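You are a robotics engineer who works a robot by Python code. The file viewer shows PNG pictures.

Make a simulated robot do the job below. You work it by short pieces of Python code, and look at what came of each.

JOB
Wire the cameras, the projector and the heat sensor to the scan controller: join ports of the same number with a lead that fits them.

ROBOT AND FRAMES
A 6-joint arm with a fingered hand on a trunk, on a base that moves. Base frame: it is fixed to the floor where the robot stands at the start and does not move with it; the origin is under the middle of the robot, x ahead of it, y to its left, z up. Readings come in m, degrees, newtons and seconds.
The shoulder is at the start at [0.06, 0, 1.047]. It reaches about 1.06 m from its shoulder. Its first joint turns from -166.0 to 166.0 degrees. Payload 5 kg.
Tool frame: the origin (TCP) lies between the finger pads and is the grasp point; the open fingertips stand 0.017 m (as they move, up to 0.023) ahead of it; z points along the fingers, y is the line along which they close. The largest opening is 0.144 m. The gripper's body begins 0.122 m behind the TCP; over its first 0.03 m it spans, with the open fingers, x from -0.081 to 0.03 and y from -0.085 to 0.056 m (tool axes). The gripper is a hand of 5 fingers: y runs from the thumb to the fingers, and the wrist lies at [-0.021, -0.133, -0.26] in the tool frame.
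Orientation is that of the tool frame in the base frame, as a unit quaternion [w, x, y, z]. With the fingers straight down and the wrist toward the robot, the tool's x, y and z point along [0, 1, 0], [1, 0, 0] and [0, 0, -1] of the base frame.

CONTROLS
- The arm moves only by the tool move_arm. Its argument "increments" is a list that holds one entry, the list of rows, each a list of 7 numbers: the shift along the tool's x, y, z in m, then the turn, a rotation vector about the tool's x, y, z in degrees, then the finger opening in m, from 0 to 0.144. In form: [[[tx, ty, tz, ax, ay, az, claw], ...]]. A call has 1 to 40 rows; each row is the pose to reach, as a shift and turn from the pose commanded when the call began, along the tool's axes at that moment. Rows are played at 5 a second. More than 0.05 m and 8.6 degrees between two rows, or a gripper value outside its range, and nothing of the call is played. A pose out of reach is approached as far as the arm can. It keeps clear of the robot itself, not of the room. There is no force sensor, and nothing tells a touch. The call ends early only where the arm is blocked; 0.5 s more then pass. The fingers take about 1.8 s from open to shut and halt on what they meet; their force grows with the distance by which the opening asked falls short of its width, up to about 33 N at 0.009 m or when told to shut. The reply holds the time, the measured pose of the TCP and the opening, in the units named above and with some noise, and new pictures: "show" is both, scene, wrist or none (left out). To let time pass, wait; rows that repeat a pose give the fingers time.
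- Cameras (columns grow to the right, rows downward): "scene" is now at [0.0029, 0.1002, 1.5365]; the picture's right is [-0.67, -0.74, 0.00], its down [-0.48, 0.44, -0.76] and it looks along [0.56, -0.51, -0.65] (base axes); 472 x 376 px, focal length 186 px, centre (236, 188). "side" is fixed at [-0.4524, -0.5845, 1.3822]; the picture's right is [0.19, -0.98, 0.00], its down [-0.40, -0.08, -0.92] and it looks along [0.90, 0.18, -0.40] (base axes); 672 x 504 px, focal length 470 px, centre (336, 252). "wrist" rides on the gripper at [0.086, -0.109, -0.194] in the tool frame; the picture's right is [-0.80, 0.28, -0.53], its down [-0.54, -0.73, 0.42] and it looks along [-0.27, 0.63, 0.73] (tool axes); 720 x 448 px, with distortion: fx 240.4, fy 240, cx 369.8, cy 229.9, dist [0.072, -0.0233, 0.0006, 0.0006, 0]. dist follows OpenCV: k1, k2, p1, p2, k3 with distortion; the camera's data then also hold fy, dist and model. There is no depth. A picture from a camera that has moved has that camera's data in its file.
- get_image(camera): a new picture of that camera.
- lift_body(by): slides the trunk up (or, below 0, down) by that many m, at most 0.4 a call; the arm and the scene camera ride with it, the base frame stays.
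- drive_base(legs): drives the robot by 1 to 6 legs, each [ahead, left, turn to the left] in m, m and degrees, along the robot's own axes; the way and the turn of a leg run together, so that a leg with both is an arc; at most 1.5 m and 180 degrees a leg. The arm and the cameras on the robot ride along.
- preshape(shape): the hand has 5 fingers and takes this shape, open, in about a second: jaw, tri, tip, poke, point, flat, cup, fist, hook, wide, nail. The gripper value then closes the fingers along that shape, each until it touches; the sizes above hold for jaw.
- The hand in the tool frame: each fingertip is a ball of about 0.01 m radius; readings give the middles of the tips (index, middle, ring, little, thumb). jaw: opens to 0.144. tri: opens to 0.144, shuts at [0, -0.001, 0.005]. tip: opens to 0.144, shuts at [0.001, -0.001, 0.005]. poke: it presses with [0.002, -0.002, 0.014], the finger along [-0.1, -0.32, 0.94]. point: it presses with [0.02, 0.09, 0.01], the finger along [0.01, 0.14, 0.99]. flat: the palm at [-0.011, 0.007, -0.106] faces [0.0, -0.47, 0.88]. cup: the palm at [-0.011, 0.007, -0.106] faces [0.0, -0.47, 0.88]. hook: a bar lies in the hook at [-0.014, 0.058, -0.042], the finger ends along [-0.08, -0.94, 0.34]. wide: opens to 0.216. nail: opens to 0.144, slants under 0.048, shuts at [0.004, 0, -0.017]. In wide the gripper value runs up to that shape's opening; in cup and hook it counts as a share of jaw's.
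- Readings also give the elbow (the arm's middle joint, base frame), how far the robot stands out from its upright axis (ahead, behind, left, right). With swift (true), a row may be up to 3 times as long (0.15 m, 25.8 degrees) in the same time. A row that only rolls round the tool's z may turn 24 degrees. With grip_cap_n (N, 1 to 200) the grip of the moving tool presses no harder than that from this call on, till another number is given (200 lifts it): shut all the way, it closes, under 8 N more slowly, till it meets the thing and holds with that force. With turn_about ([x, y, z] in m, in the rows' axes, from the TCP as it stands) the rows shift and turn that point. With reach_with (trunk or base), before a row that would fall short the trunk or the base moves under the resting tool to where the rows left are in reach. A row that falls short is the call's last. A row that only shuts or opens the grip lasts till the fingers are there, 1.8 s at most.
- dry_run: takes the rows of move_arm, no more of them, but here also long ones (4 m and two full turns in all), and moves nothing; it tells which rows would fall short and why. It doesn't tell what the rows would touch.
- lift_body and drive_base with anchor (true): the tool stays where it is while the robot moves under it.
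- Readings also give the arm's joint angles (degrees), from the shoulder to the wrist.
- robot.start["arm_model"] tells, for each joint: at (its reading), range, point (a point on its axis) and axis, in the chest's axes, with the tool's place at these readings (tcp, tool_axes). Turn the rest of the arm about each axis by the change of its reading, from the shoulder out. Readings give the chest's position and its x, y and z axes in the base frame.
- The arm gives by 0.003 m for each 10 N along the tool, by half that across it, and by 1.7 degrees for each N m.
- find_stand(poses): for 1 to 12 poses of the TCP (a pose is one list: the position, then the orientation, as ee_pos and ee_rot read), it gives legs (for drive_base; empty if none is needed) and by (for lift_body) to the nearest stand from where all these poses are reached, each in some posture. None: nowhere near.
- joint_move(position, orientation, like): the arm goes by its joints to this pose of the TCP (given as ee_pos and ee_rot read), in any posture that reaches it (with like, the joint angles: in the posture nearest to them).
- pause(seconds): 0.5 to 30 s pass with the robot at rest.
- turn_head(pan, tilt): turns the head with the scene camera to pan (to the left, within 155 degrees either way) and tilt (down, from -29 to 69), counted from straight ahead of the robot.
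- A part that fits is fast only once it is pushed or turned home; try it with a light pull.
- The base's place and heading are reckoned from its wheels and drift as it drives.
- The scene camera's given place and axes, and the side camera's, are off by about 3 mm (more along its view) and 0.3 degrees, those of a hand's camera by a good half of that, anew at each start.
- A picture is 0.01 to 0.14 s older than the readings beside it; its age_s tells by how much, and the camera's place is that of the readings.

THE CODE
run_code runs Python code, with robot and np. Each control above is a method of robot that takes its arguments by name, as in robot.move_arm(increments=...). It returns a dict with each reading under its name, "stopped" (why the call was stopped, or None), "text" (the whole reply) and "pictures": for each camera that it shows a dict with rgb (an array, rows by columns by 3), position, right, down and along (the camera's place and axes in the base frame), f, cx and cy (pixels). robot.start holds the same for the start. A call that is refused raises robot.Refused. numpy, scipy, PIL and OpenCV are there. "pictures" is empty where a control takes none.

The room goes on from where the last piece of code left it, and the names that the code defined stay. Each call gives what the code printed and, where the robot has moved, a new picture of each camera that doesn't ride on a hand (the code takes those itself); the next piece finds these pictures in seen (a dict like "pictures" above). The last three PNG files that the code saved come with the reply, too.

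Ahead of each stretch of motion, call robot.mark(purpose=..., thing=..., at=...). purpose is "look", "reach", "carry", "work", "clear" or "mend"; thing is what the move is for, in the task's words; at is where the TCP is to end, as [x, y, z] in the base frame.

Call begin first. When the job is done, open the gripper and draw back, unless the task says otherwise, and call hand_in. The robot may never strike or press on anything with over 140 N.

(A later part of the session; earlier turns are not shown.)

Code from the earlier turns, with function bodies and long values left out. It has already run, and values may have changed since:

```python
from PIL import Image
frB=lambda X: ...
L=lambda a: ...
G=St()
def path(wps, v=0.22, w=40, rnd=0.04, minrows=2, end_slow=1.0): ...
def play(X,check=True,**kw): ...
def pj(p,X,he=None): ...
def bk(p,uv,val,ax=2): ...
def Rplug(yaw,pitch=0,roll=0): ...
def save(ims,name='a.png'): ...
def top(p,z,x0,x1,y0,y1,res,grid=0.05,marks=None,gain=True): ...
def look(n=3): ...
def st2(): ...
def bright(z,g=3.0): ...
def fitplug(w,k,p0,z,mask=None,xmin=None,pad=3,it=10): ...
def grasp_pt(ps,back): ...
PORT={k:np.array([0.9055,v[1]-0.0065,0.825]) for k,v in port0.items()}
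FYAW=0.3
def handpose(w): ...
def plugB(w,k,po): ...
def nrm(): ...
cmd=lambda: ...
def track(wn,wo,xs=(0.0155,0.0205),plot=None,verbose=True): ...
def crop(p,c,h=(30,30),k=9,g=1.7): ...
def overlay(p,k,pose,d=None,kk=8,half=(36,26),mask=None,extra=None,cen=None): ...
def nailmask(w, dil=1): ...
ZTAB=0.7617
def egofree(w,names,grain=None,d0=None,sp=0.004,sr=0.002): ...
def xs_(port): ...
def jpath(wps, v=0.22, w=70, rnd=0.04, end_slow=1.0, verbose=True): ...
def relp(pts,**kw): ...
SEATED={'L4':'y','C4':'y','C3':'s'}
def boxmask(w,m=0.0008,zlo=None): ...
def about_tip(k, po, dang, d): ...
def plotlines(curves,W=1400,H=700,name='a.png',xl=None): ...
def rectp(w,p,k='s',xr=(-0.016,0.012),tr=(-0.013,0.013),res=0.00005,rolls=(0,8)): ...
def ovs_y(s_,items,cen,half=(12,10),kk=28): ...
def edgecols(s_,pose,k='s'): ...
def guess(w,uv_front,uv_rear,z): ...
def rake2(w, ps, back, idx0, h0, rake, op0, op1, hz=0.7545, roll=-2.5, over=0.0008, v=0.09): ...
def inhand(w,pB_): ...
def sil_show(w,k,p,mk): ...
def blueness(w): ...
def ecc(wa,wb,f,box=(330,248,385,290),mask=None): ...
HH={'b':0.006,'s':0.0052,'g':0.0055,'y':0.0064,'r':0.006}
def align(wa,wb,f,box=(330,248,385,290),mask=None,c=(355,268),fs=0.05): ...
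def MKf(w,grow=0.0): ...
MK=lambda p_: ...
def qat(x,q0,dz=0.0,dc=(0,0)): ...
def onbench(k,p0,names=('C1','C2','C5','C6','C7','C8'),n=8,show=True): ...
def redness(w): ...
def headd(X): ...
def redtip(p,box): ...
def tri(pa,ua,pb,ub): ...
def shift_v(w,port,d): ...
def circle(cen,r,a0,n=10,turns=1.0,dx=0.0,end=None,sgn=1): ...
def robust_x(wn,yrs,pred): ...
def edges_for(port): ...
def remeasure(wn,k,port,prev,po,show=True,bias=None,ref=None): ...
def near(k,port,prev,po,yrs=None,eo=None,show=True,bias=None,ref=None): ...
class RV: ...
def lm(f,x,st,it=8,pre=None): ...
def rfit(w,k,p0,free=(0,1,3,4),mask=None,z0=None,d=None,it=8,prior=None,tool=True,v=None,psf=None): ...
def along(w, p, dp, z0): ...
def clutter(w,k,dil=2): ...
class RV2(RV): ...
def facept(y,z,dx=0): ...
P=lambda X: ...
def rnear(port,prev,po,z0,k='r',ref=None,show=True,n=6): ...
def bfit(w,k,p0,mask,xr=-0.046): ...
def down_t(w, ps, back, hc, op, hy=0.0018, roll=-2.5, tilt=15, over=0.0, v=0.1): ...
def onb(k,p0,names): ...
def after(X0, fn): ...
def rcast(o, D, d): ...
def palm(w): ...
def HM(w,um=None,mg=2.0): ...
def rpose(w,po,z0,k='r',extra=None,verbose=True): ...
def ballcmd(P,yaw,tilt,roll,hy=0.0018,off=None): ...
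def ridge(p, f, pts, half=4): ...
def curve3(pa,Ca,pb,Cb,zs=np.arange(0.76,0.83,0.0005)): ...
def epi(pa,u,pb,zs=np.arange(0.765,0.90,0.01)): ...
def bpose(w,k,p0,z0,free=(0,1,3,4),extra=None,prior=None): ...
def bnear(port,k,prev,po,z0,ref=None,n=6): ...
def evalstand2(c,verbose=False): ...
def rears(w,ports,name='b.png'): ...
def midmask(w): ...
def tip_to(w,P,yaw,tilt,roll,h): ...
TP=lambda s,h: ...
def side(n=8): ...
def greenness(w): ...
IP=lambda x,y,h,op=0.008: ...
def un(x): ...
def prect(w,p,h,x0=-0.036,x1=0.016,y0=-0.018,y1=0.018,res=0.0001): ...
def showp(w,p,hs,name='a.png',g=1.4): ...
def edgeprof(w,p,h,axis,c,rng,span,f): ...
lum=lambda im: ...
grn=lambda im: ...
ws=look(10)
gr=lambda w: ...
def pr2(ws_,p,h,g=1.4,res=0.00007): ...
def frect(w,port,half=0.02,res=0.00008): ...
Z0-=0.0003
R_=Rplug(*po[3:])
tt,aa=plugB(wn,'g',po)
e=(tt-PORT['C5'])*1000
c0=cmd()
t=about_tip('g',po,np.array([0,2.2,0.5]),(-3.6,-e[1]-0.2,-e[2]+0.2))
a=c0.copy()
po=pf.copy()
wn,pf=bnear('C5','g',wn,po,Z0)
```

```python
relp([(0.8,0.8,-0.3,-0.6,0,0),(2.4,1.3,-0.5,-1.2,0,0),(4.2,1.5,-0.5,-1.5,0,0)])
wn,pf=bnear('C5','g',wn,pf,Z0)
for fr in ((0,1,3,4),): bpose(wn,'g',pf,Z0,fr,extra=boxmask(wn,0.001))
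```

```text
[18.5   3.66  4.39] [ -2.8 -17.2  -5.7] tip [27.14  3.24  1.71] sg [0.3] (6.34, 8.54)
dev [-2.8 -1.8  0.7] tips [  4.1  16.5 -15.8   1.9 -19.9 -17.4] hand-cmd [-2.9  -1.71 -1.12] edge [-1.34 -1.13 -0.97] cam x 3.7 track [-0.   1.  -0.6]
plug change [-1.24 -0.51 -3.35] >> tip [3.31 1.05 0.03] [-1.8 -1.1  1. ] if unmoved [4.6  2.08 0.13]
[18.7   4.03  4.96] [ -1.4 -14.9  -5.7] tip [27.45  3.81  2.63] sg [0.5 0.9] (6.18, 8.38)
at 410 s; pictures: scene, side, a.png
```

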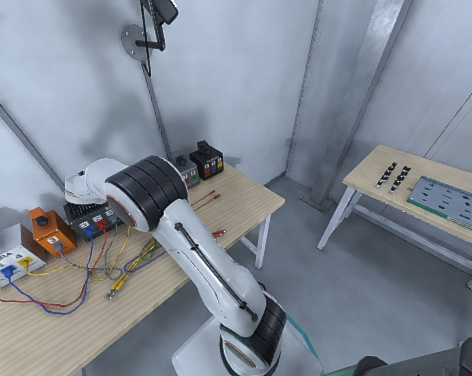

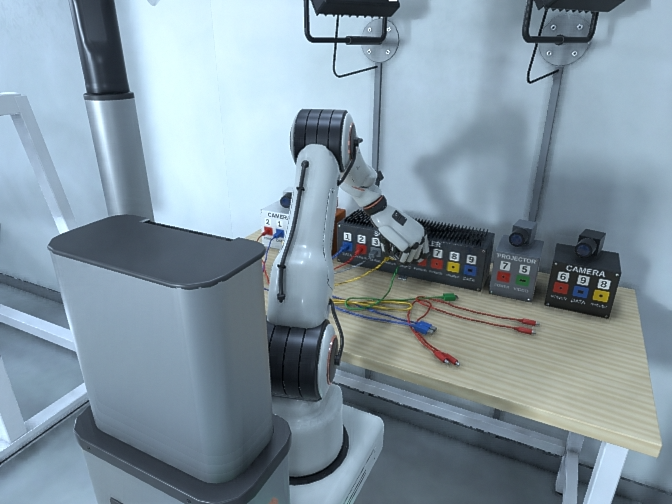

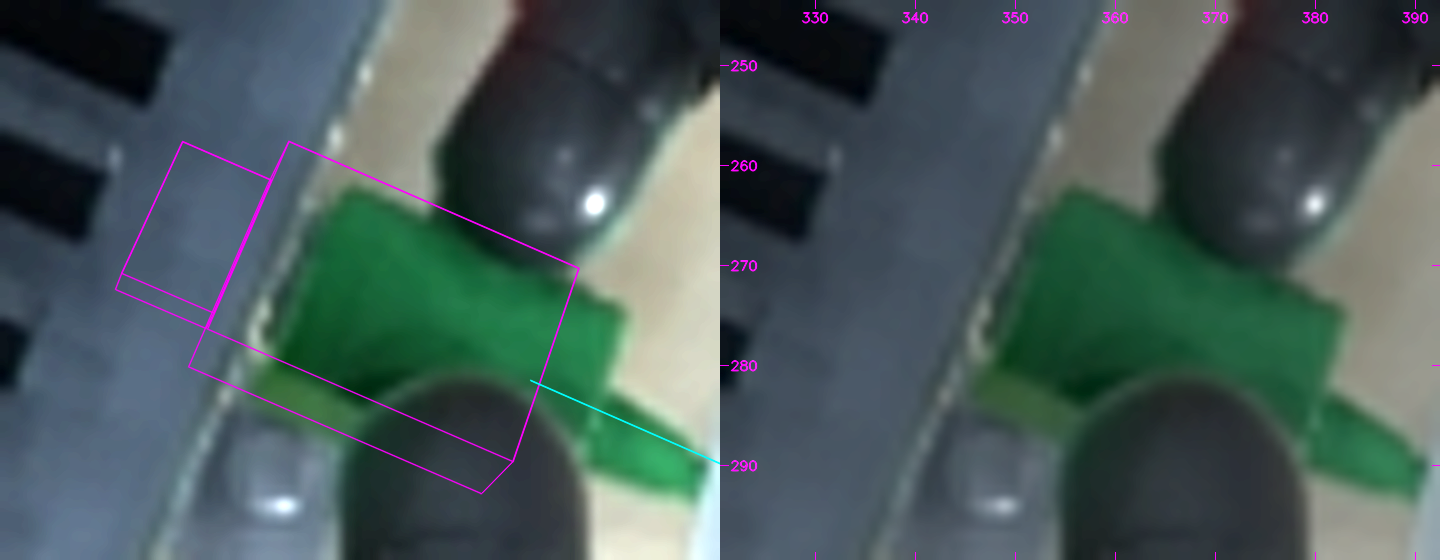

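```python
rears(wn,['C2','C3','C4','C5'],'b.png')
print(G.mpar-G.cpar,wn['corr'])
save([top(wn,0.826,0.86,0.925,-0.34,-0.15,0.00013,grid=0.01)],'a.png')
```

```text
[ 0.2644 -0.2406  0.1172] [-0.0001  0.0018  0.0006  0.0005  0.0003 -0.0001]
at 410 s; pictures: b.png, a.png
```

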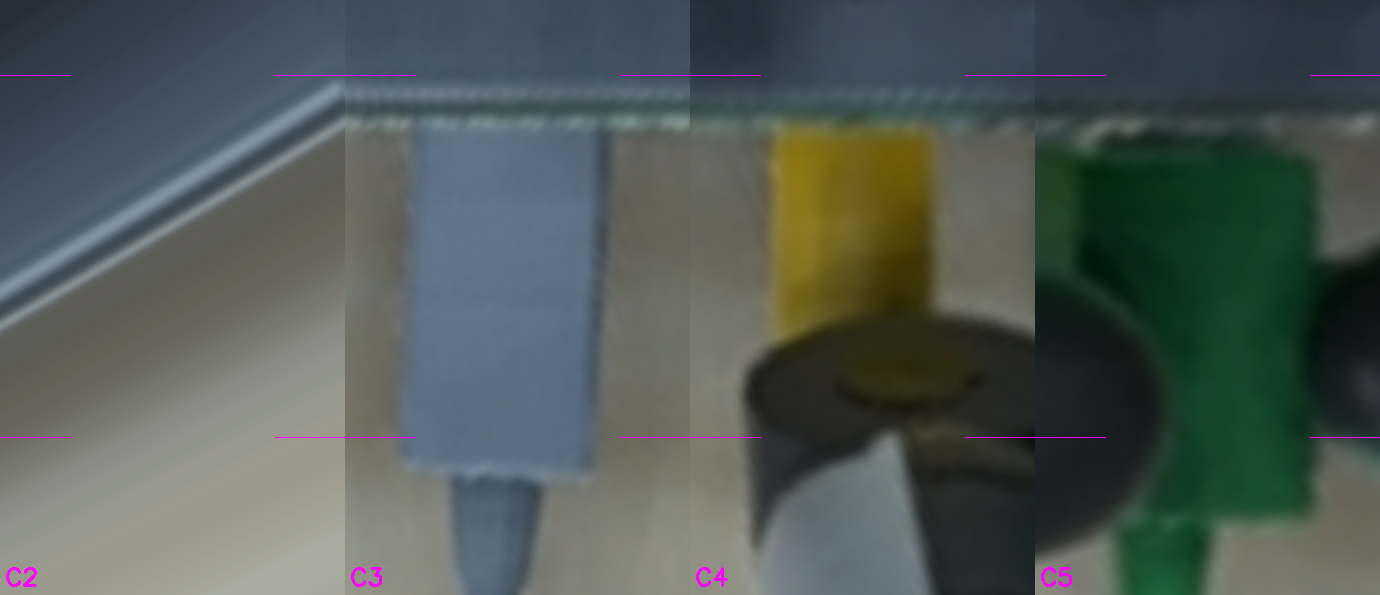

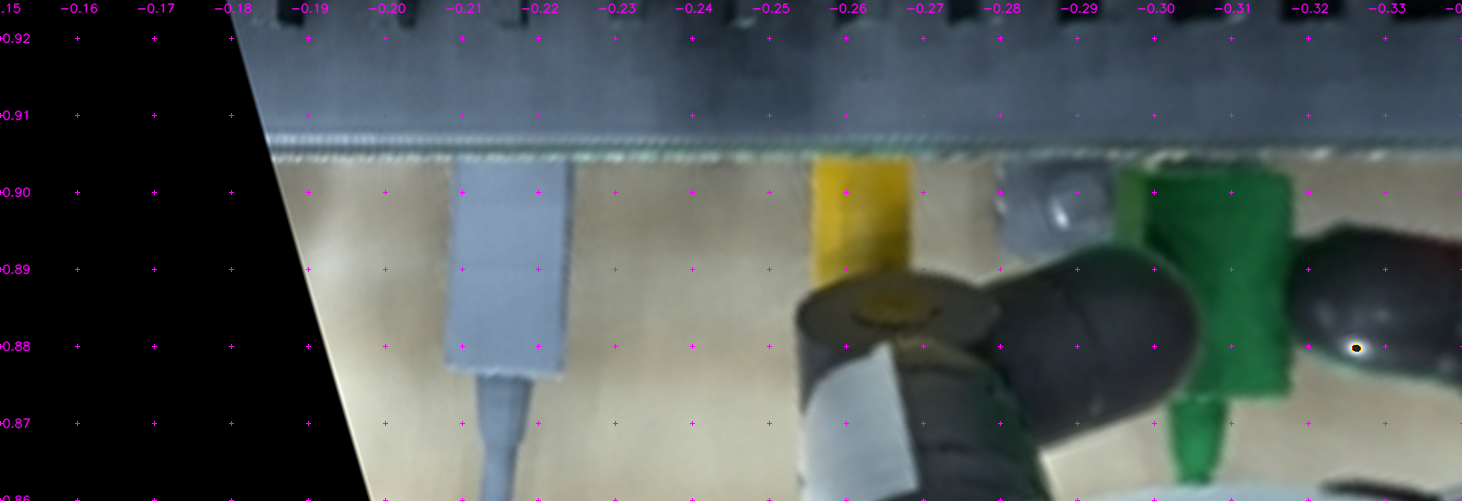

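```python
relp([(1.2,-0.1,0),(2.8,-0.3,0),(4.2,-0.4,0)],grip_cap_n=22)
wn,pf=bnear('C5','g',wn,pf,Z0)
rears(wn,['C3','C4','C5'],'b.png')
```

```text
[16.11  4.08  5.11] [ -6.1 -17.2  -5.7] tip [24.72  3.16  2.44] sg [0.4] (3.7, 7.33)
dev [-0.6 -0.2  1.4] tips [  4.2  14.5 -15.4   3.  -19.7 -17.1] hand-cmd [-0.7  -1.33 -0.08] edge [-1.14  1.05  1.17] cam x 10.1 track [ 0.  -0.8  0.2]
plug change [-2.39  0.42 -3.35] >> tip [7.19 1.04 1.04] [-4.8 -1.5  1.9] if unmoved [9.72 1.17 1.04]
at 411 s; pictures: scene, side, a.png, b.png
```

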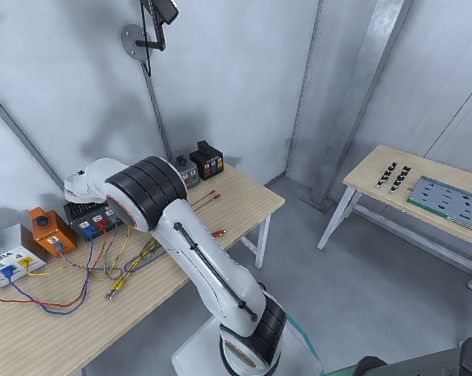

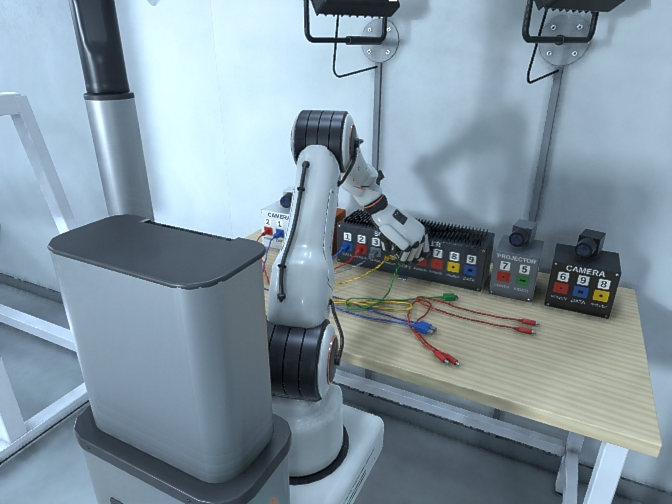

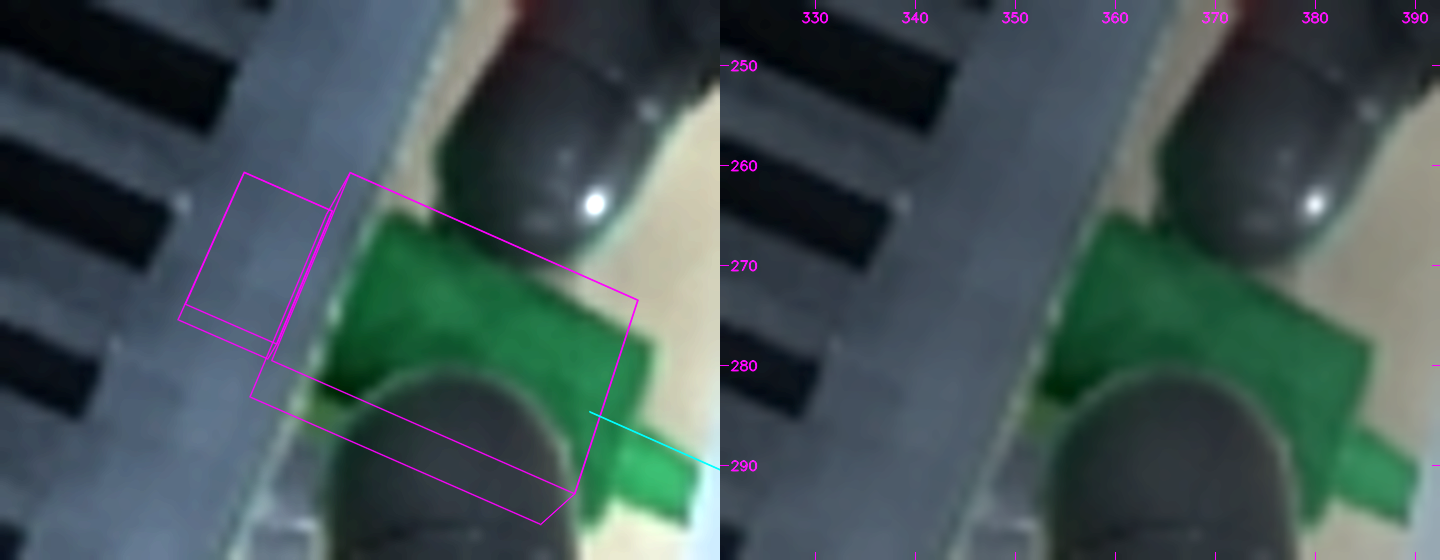

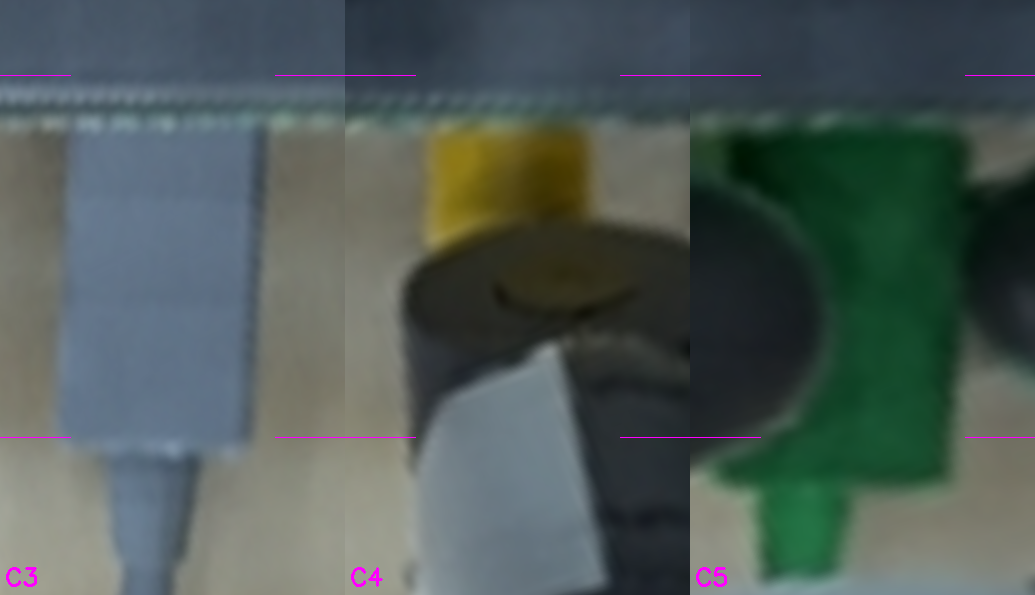

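```python
P=PORT['C5']+Rplug(FYAW)@np.array([-0.0438,0.0005,0.0052])
t=tip_to(wn,P,FYAW,14,5.0,[0.0038,0.001,0.0172]);t[:3]+=(handpose(wn)[0]-G.cp)-np.array([0.001,-0.0012,-0.001])
c0=cmd();print(t-c0)
a=c0.copy();a[:3]+=-0.002*nrm()+[0,0,0.0008];b=t.copy();b[2]=a[2];b[:3]+=0.003*nrm()
robot.mark(purpose='mend',thing='green video plug at scan controller port 5',at=L(frB(t[:3])))
play([[*a,0.0],[*a,0.026]],grip_cap_n=5)
play(path([[*b,0.026],[*t,0.018]],v=0.05,rnd=0.005))
wn2=look(8);st2();wn2['corr']=wn['corr'].copy();ego_=egofree(wn2,['C6','C7'],sr=0.0012)
rears(wn2,['C3','C4','C5'],'b.png');Image.fromarray(crop(wn2,(345,290),(70,55),9,1.6)).save('a.png')
```

```text
[-0.0292  0.0022 -0.003  -0.5681 -2.3441 -0.8889]
t 414.8 tcp [ 0.8657 -0.3075  0.8095] [ 0.35 14.17  5.16] dev mm [ 1.  -0.   0.3] [ 0.46 -0.1   0.17] open 0.0194 tips [  3.1  18.7 -16.    3.2 -21.1 -17.8]
230 corr [ 0.72 -5.02 -6.36] [ 0.01 -0.   -0.  ] sig [0.3714 1.6346 2.0831] res [ 0.3 -1.5 -0.3  1.2]
at 415 s; pictures: scene, side, b.png, a.png
```

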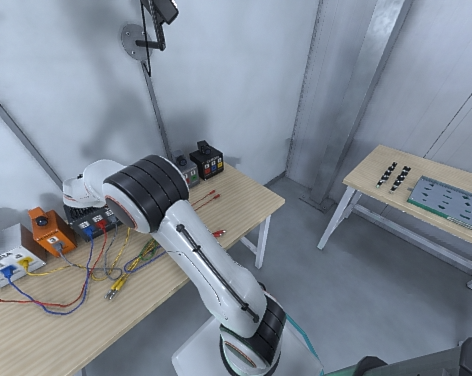

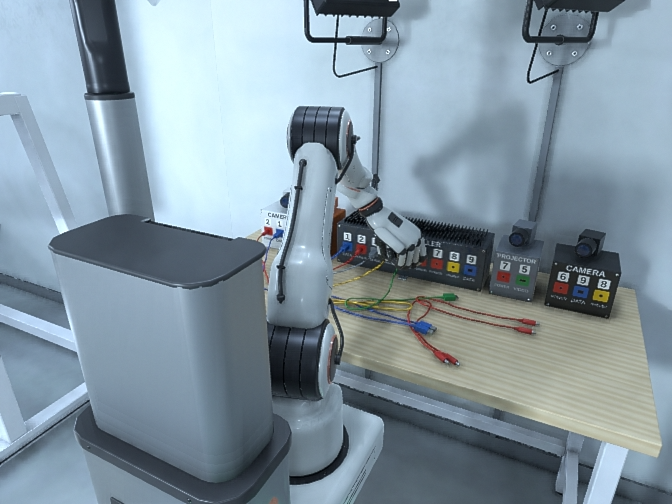

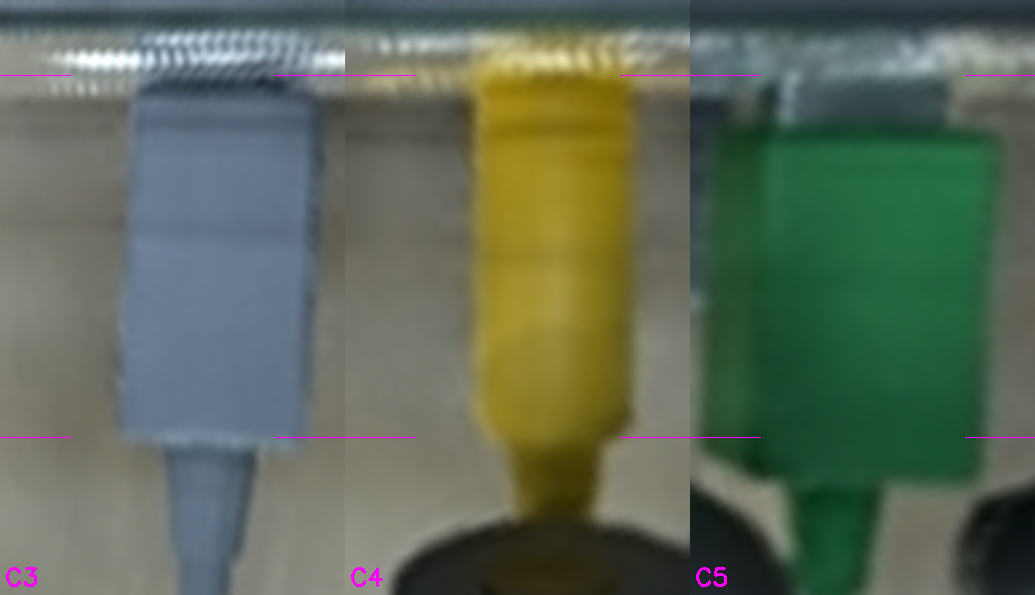

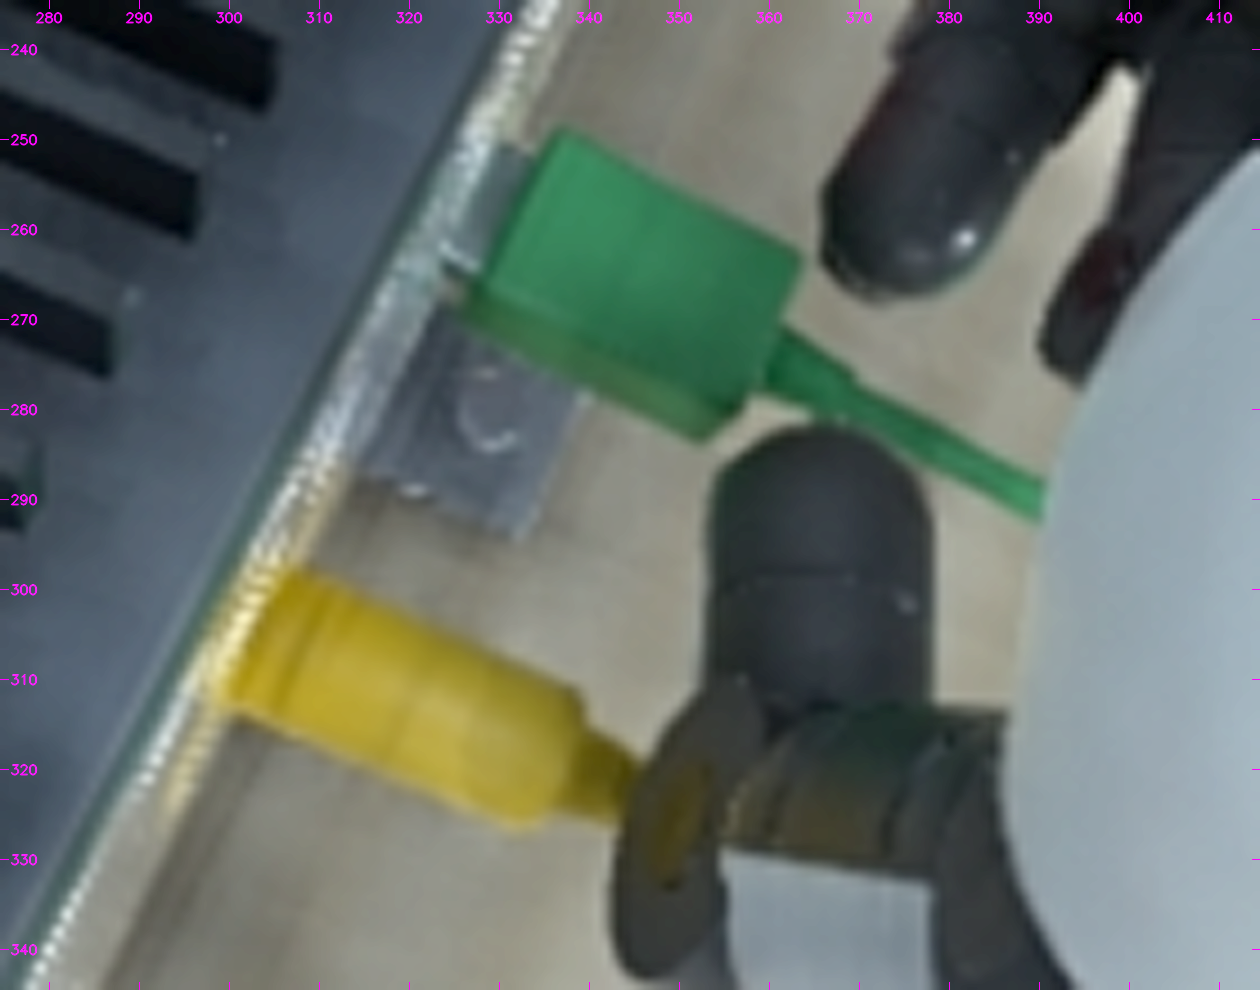

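```python
wn2['corr']=wn['corr'].copy()
for i in range(2): track(wn2,ws,xs=xs_('C5'))
o,R=handpose(wn2)
for tp in G.tips*[1,-1,-1]: print(((o+R@tp-PORT['C5'])*1000).round(1))
print(((bk(wn2,np.array([368.5,279.]),0.8195)-PORT['C5'])*1000).round(1),((bk(wn2,np.array([363.7,263.3]),0.825)-PORT['C5'])*1000).round(1))
```

```text
track n 46 dy,dz mm [-0.41  0.24] roll 0.028 last [ 0.   -0.   -0.01] tip sig mm [0.1  0.11] rms deg 0.057 angles [-5. 71.]
track n 46 dy,dz mm [-0.02  0.03] roll 0.011 last [ 0.   -0.   -0.01] tip sig mm [0.1 0.1] rms deg 0.057 angles [-5. 71.]
[-44.2 -19.6   2.3]
[-44.8  19.9   7.5]
[-45.    2.4  -1.1] [-34.8  -7.4   4.4]
at 415 s; pictures: none, as the robot has not moved
```

```python
robot.mark(purpose='work',thing='press green video plug home in scan controller port 5',at=L(frB(G.cp+0.008*nrm())))
c0=cmd();c0[1]+=0.0010;c0[2]-=0.0005
play([[*c0,0.0]],grip_cap_n=6)
relp([(1.5,0,0),(3.5,-0.3,0),(5.5,-0.6,0),(7.5,-0.8,0)],grip_cap_n=14)
def seat(prev,port,names,n=6):
    w=look(n);w['corr']=prev['corr'].copy()
    for i in range(2): track(w,ws,xs=xs_(port),verbose=False)
    print('dev',((G.mp-G.cp)*1000).round(1),'tips',(G.tips.ravel()*1000).round(1),'hand-cmd',((handpose(w)[0]-G.cp)*1000).round(2))
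    rears(w,names,'b.png');Image.fromarray(crop(w,(350,280),(55,45),10,1.6)).save('a.png');return w
wn=seat(wn2,'C5',['C3','C4','C5'])
```

```text
dev [-2.6 -2.4  0.4] tips [  5.2  11.8 -16.6   1.6 -15.  -17.3] hand-cmd [-2.76 -1.69 -0.18]
at 417 s; pictures: scene, side, b.png, a.png
```

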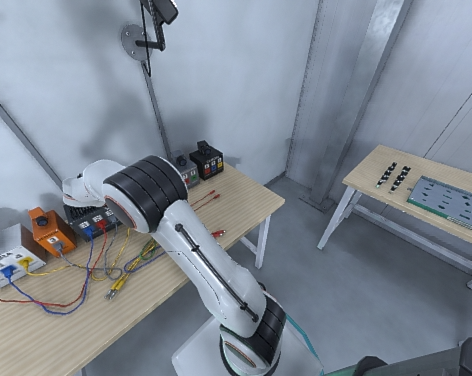

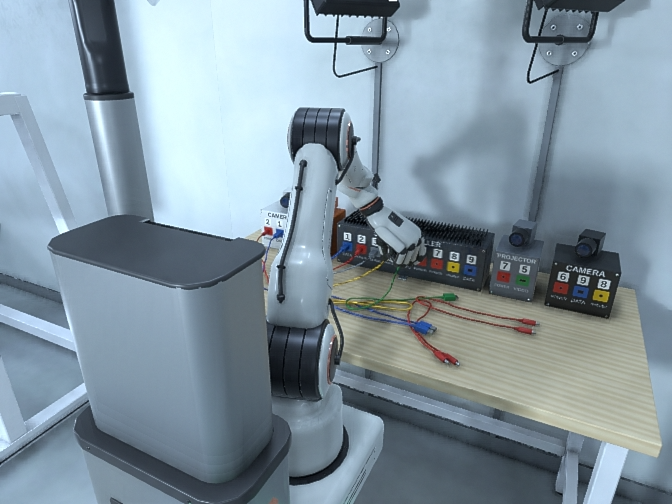

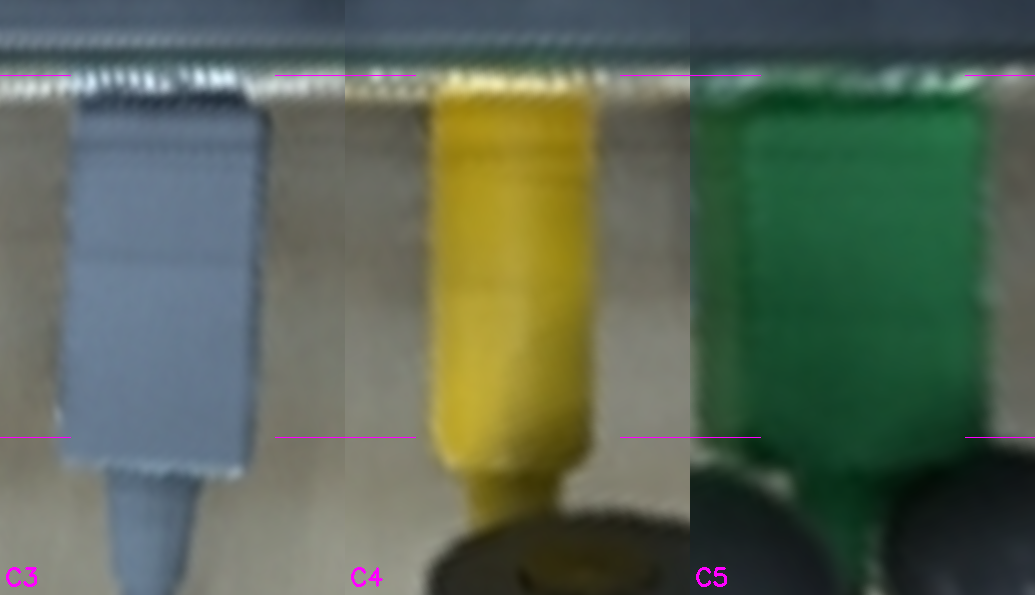

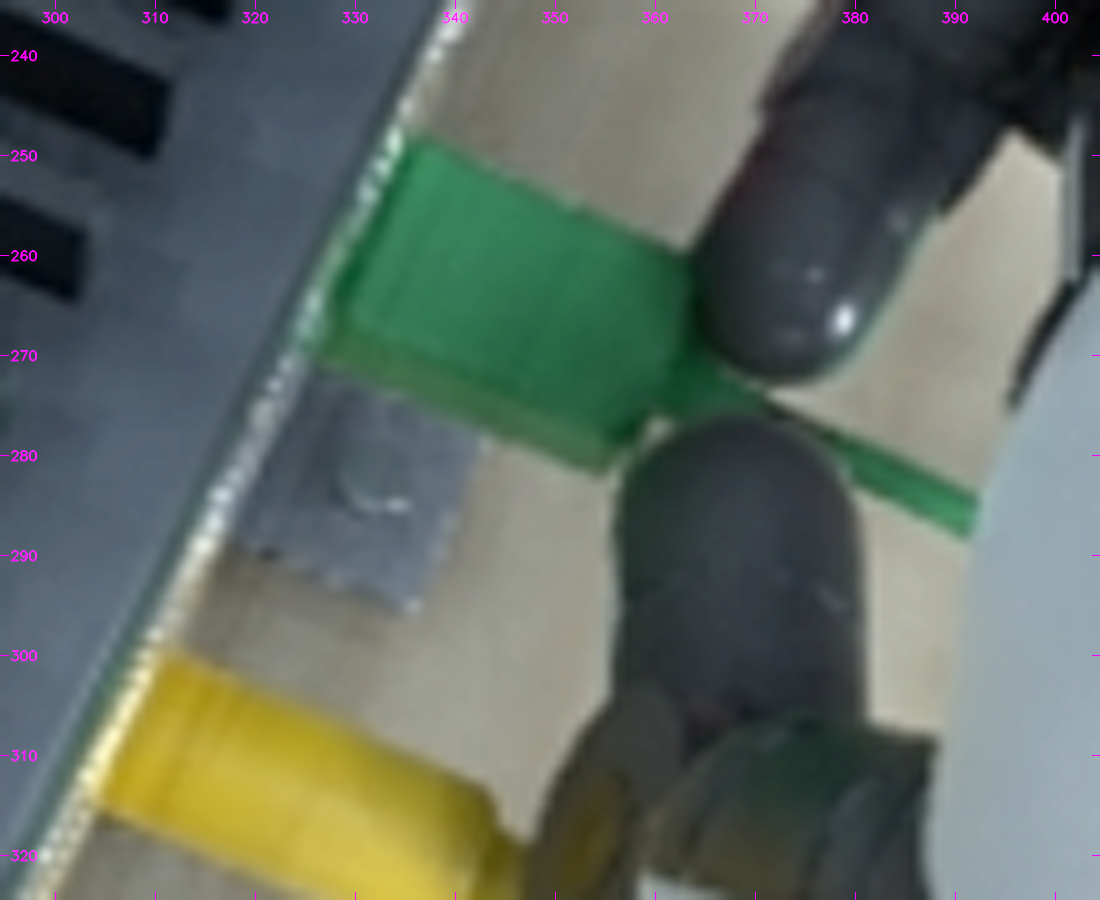

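```python
relp([(1.3,0,0),(2.6,0,0)],grip_cap_n=16)
wa=seat(wn,'C5',['C3','C4','C5']);A_=np.array(Image.open('b.png'))
robot.mark(purpose='work',thing='light pull on green video plug in scan controller port 5',at=L(frB(G.cp-0.012*nrm())))
relp([(-3,0,0),(-7,0.3,0)],grip_cap_n=4)
relp([(-2,0,0),(-4.4,0,0)],grip_cap_n=4)
wn=seat(wa,'C5',['C3','C4','C5']);B_=np.array(Image.open('b.png'))
Image.fromarray(np.vstack([A_,B_])).save('b.png')
```

```text
dev [-4.8 -2.1 -0.1] tips [  5.2  11.8 -16.6   1.6 -15.  -17.3] hand-cmd [-4.95 -1.24 -0.69]
dev [ 0.  -1.6 -0.4] tips [  5.    9.6 -17.    2.2 -11.5 -19. ] hand-cmd [-0.08 -1.94 -1.02]
at 419 s; pictures: scene, side, a.png, b.png
```

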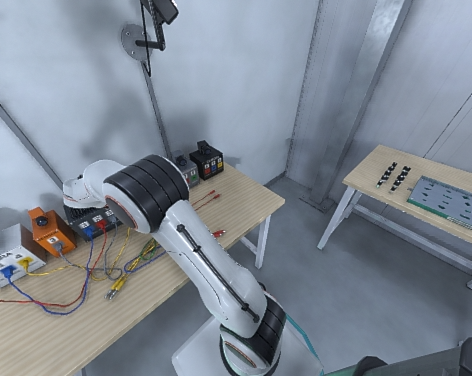

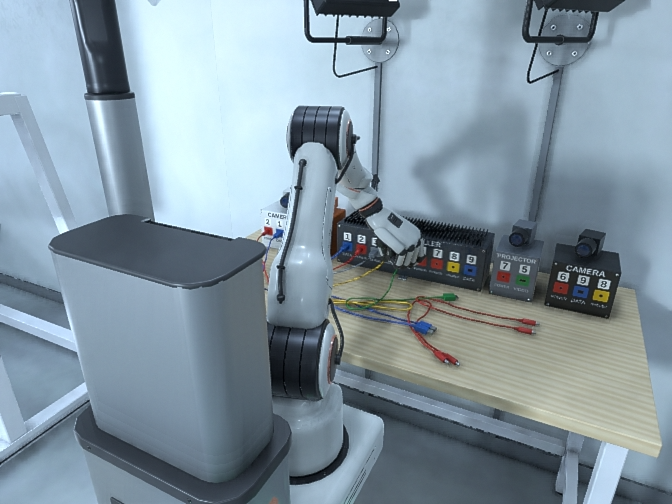

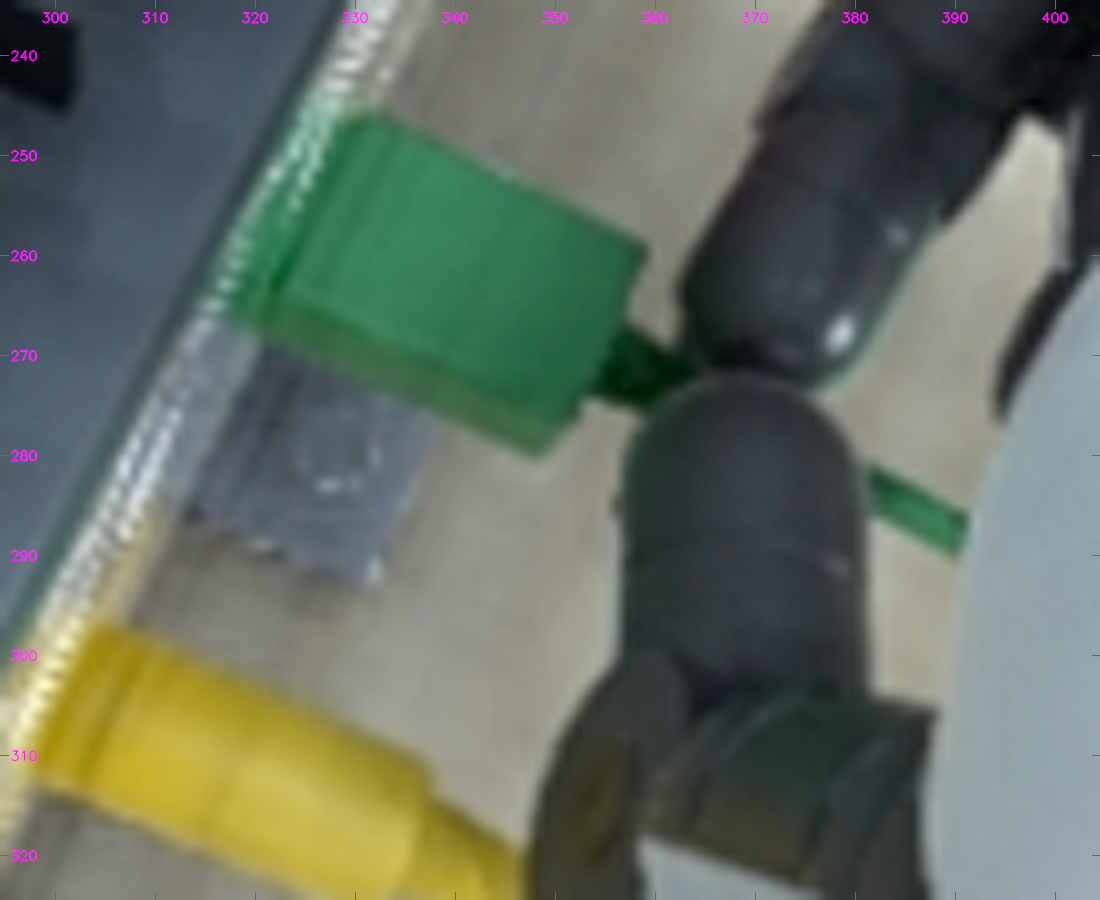

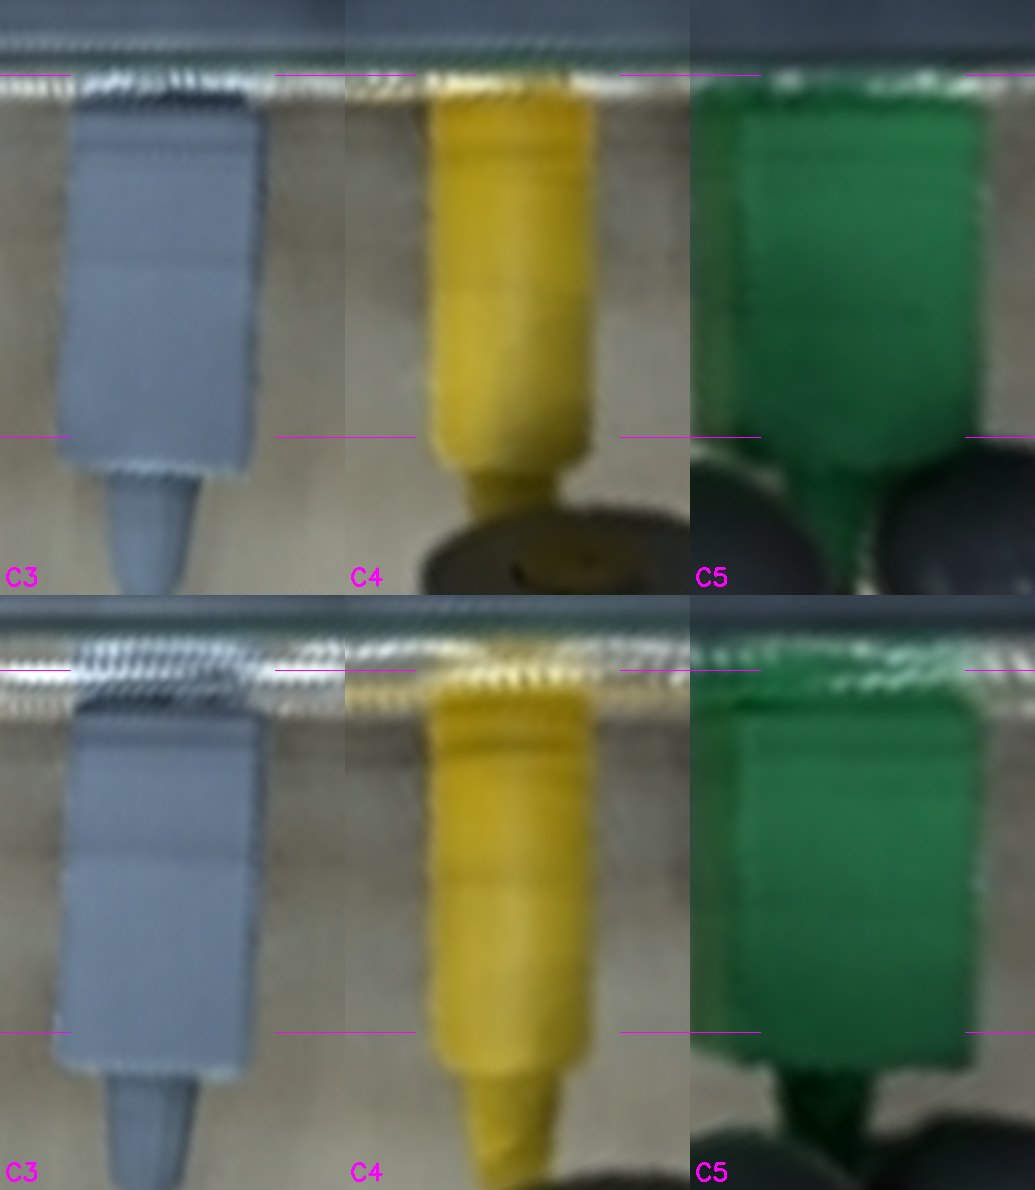

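```python
SEATED['C5']='g'
w=look(10);w['corr']=wn['corr'].copy()
print(pj(w,[0.84,-0.46,0.767]))
save([top(ws,ZTAB+0.011,0.76,0.92,-0.56,-0.36,0.00028,grid=0.02),top(w,ZTAB+0.011,0.76,0.92,-0.56,-0.36,0.00028,grid=0.02)],'a.png')
save([crop(ws,(372,192),(30,30),10,1.5),crop(w,tuple(pj(w,[0.84,-0.46,0.767]).astype(int)),(30,30),10,1.5)],'b.png')
```

```text
[404.8003 203.3806]
at 419 s; pictures: a.png, b.png
```

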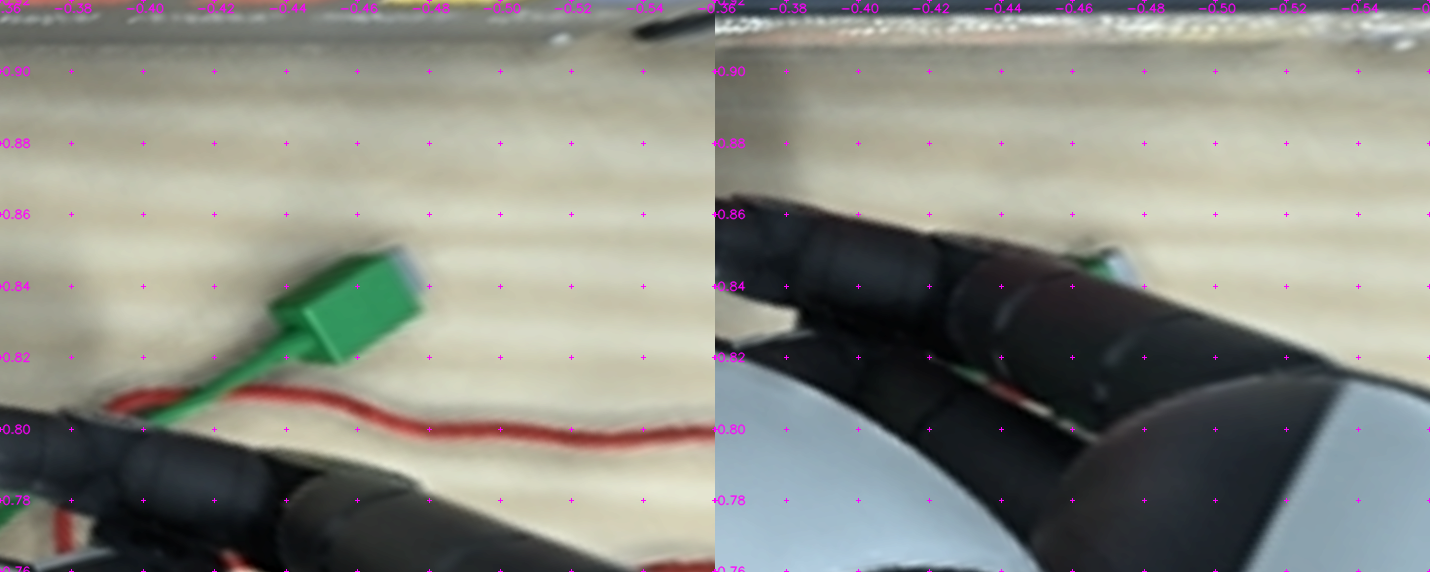

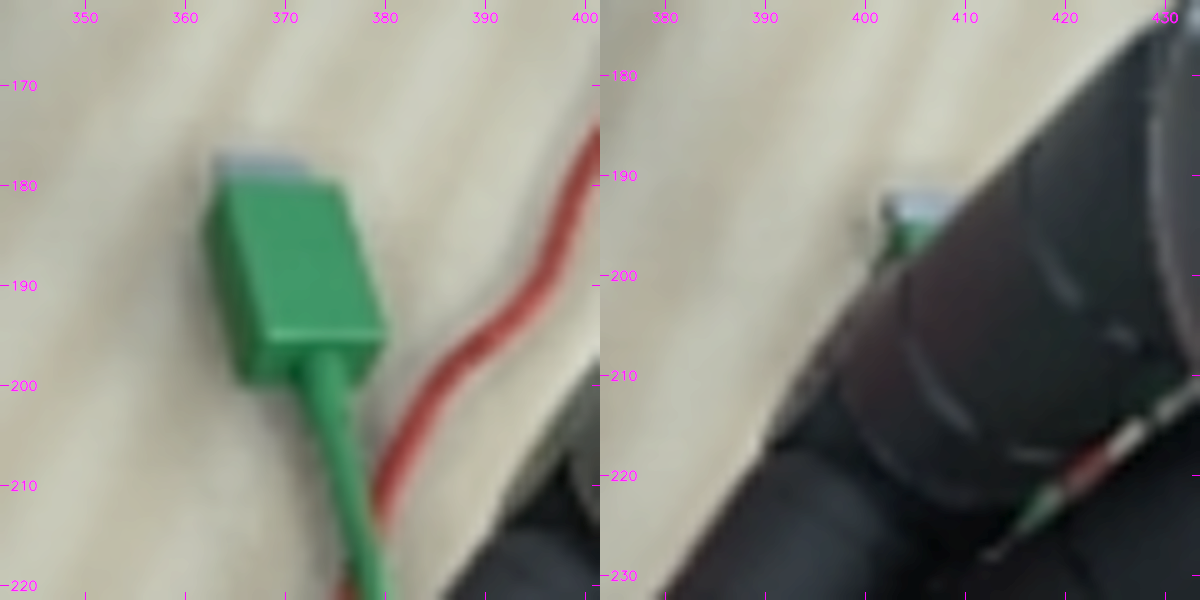

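```python
ps,rm=fitplug(ws,'g',np.array([0.841,-0.470,ZTAB+HH['g'],-58,0,0]),ZTAB+HH['g'],nailmask(ws,1)|clutter(ws,'g'));print(ps,rm)
save([overlay(ws,'g',ps,kk=10,half=(30,30))],'a.png')
g=grasp_pt(ps,0.0205);yw=ps[3]+5
hv=ballcmd([g[0]-0.002,g[1],ZTAB+0.042],yw,13,-1.5);print(hv)
c0=cmd()
X=after(np.array([[*c0,0.022]]),lambda:jpath([[c0[0]-0.008,c0[1],c0[2]+0.028,*c0[3:],0.024],[0.822,-0.36,0.835,-18,13,2,0.028],[*hv,0.029]],v=0.15,w=50,rnd=0.03))
print(X.round(3))
```

```text
[  0.8408  -0.4734   0.7672 -58.2281   0.       0.    ] (2.33, 5.66)
[  0.8241  -0.4557   0.7868 -53.2281  13.      -1.5   ]
rows 11 max turn 7.7 tilt 12.0 14.0 roll -2.0 5.0 {'err': np.float64(0.0), 'smin': np.float64(0.076), 'dq': array([2., 4., 0., 5., 1., 5., 2.]), 'q': array([ -5.,  45.,   0.,  69., -67., 115., 119.]), 'lo': array([-17.,  26.,   0.,  69., -67.,  75., 109.]), 'hi': array([ -5.,  45.,   0.,  91., -60., 115., 119.])}
[[  0.863  -0.307   0.809  -0.113  14.261   4.985   0.022]
 [  0.862  -0.307   0.813  -0.11   14.256   4.974   0.022]
 [  0.858  -0.307   0.826  -0.243  14.234   4.947   0.023]
 [  0.846  -0.322   0.835  -4.915  13.734   4.287   0.025]
 [  0.834  -0.341   0.835 -11.564  13.221   3.2     0.027]
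 [  0.826  -0.363   0.831 -18.892  12.784   2.001   0.028]
 [  0.823  -0.384   0.823 -26.526  12.424   0.896   0.028]
 [  0.823  -0.405   0.812 -34.106  12.26   -0.017   0.028]
 [  0.823  -0.426   0.802 -41.817  12.386  -0.787   0.029]
 [  0.824  -0.442   0.794 -48.117  12.673  -1.251   0.029]
 [  0.824  -0.452   0.789 -51.945  12.912  -1.448   0.029]
 [  0.824  -0.456   0.787 -53.228  13.     -1.5     0.029]]
at 419 s; pictures: a.png
```

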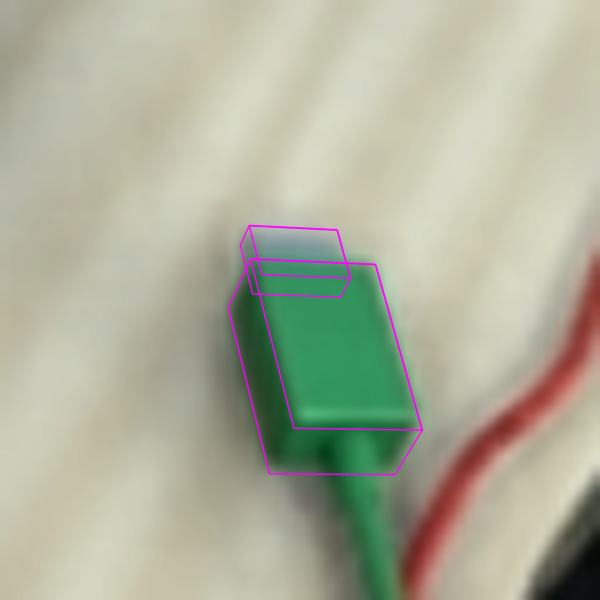

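```python
robot.mark(purpose='reach',thing='green video lead, second plug',at=L(frB(hv[:3])))
play(X,grip_cap_n=5)
w1=look(10);st2()
print([ (n,pj(w1,PORT[n]).round()) for n in ('C7','C8','C9','P7','P5','R6')])
Image.fromarray(bright(w1['rgb'],1.5)).resize((1440,896),Image.BICUBIC).save('b.png')
```

```text
t 422.6 tcp [ 0.8262 -0.455   0.7844] [-52.67  12.86  -1.53] dev mm [ 2.1  0.7 -2.4] [ 0.56 -0.14 -0.03] open 0.0277 tips [  4.5  24.9 -15.1   3.2 -25.6 -18.2]
[('C7', array([324., 400.])), ('C8', array([288., 326.])), ('C9', array([259., 266.])), ('P7', array([213., 177.])), ('P5', array([192., 137.])), ('R6', array([158.,  72.]))]
at 423 s; pictures: scene, side, b.png
```

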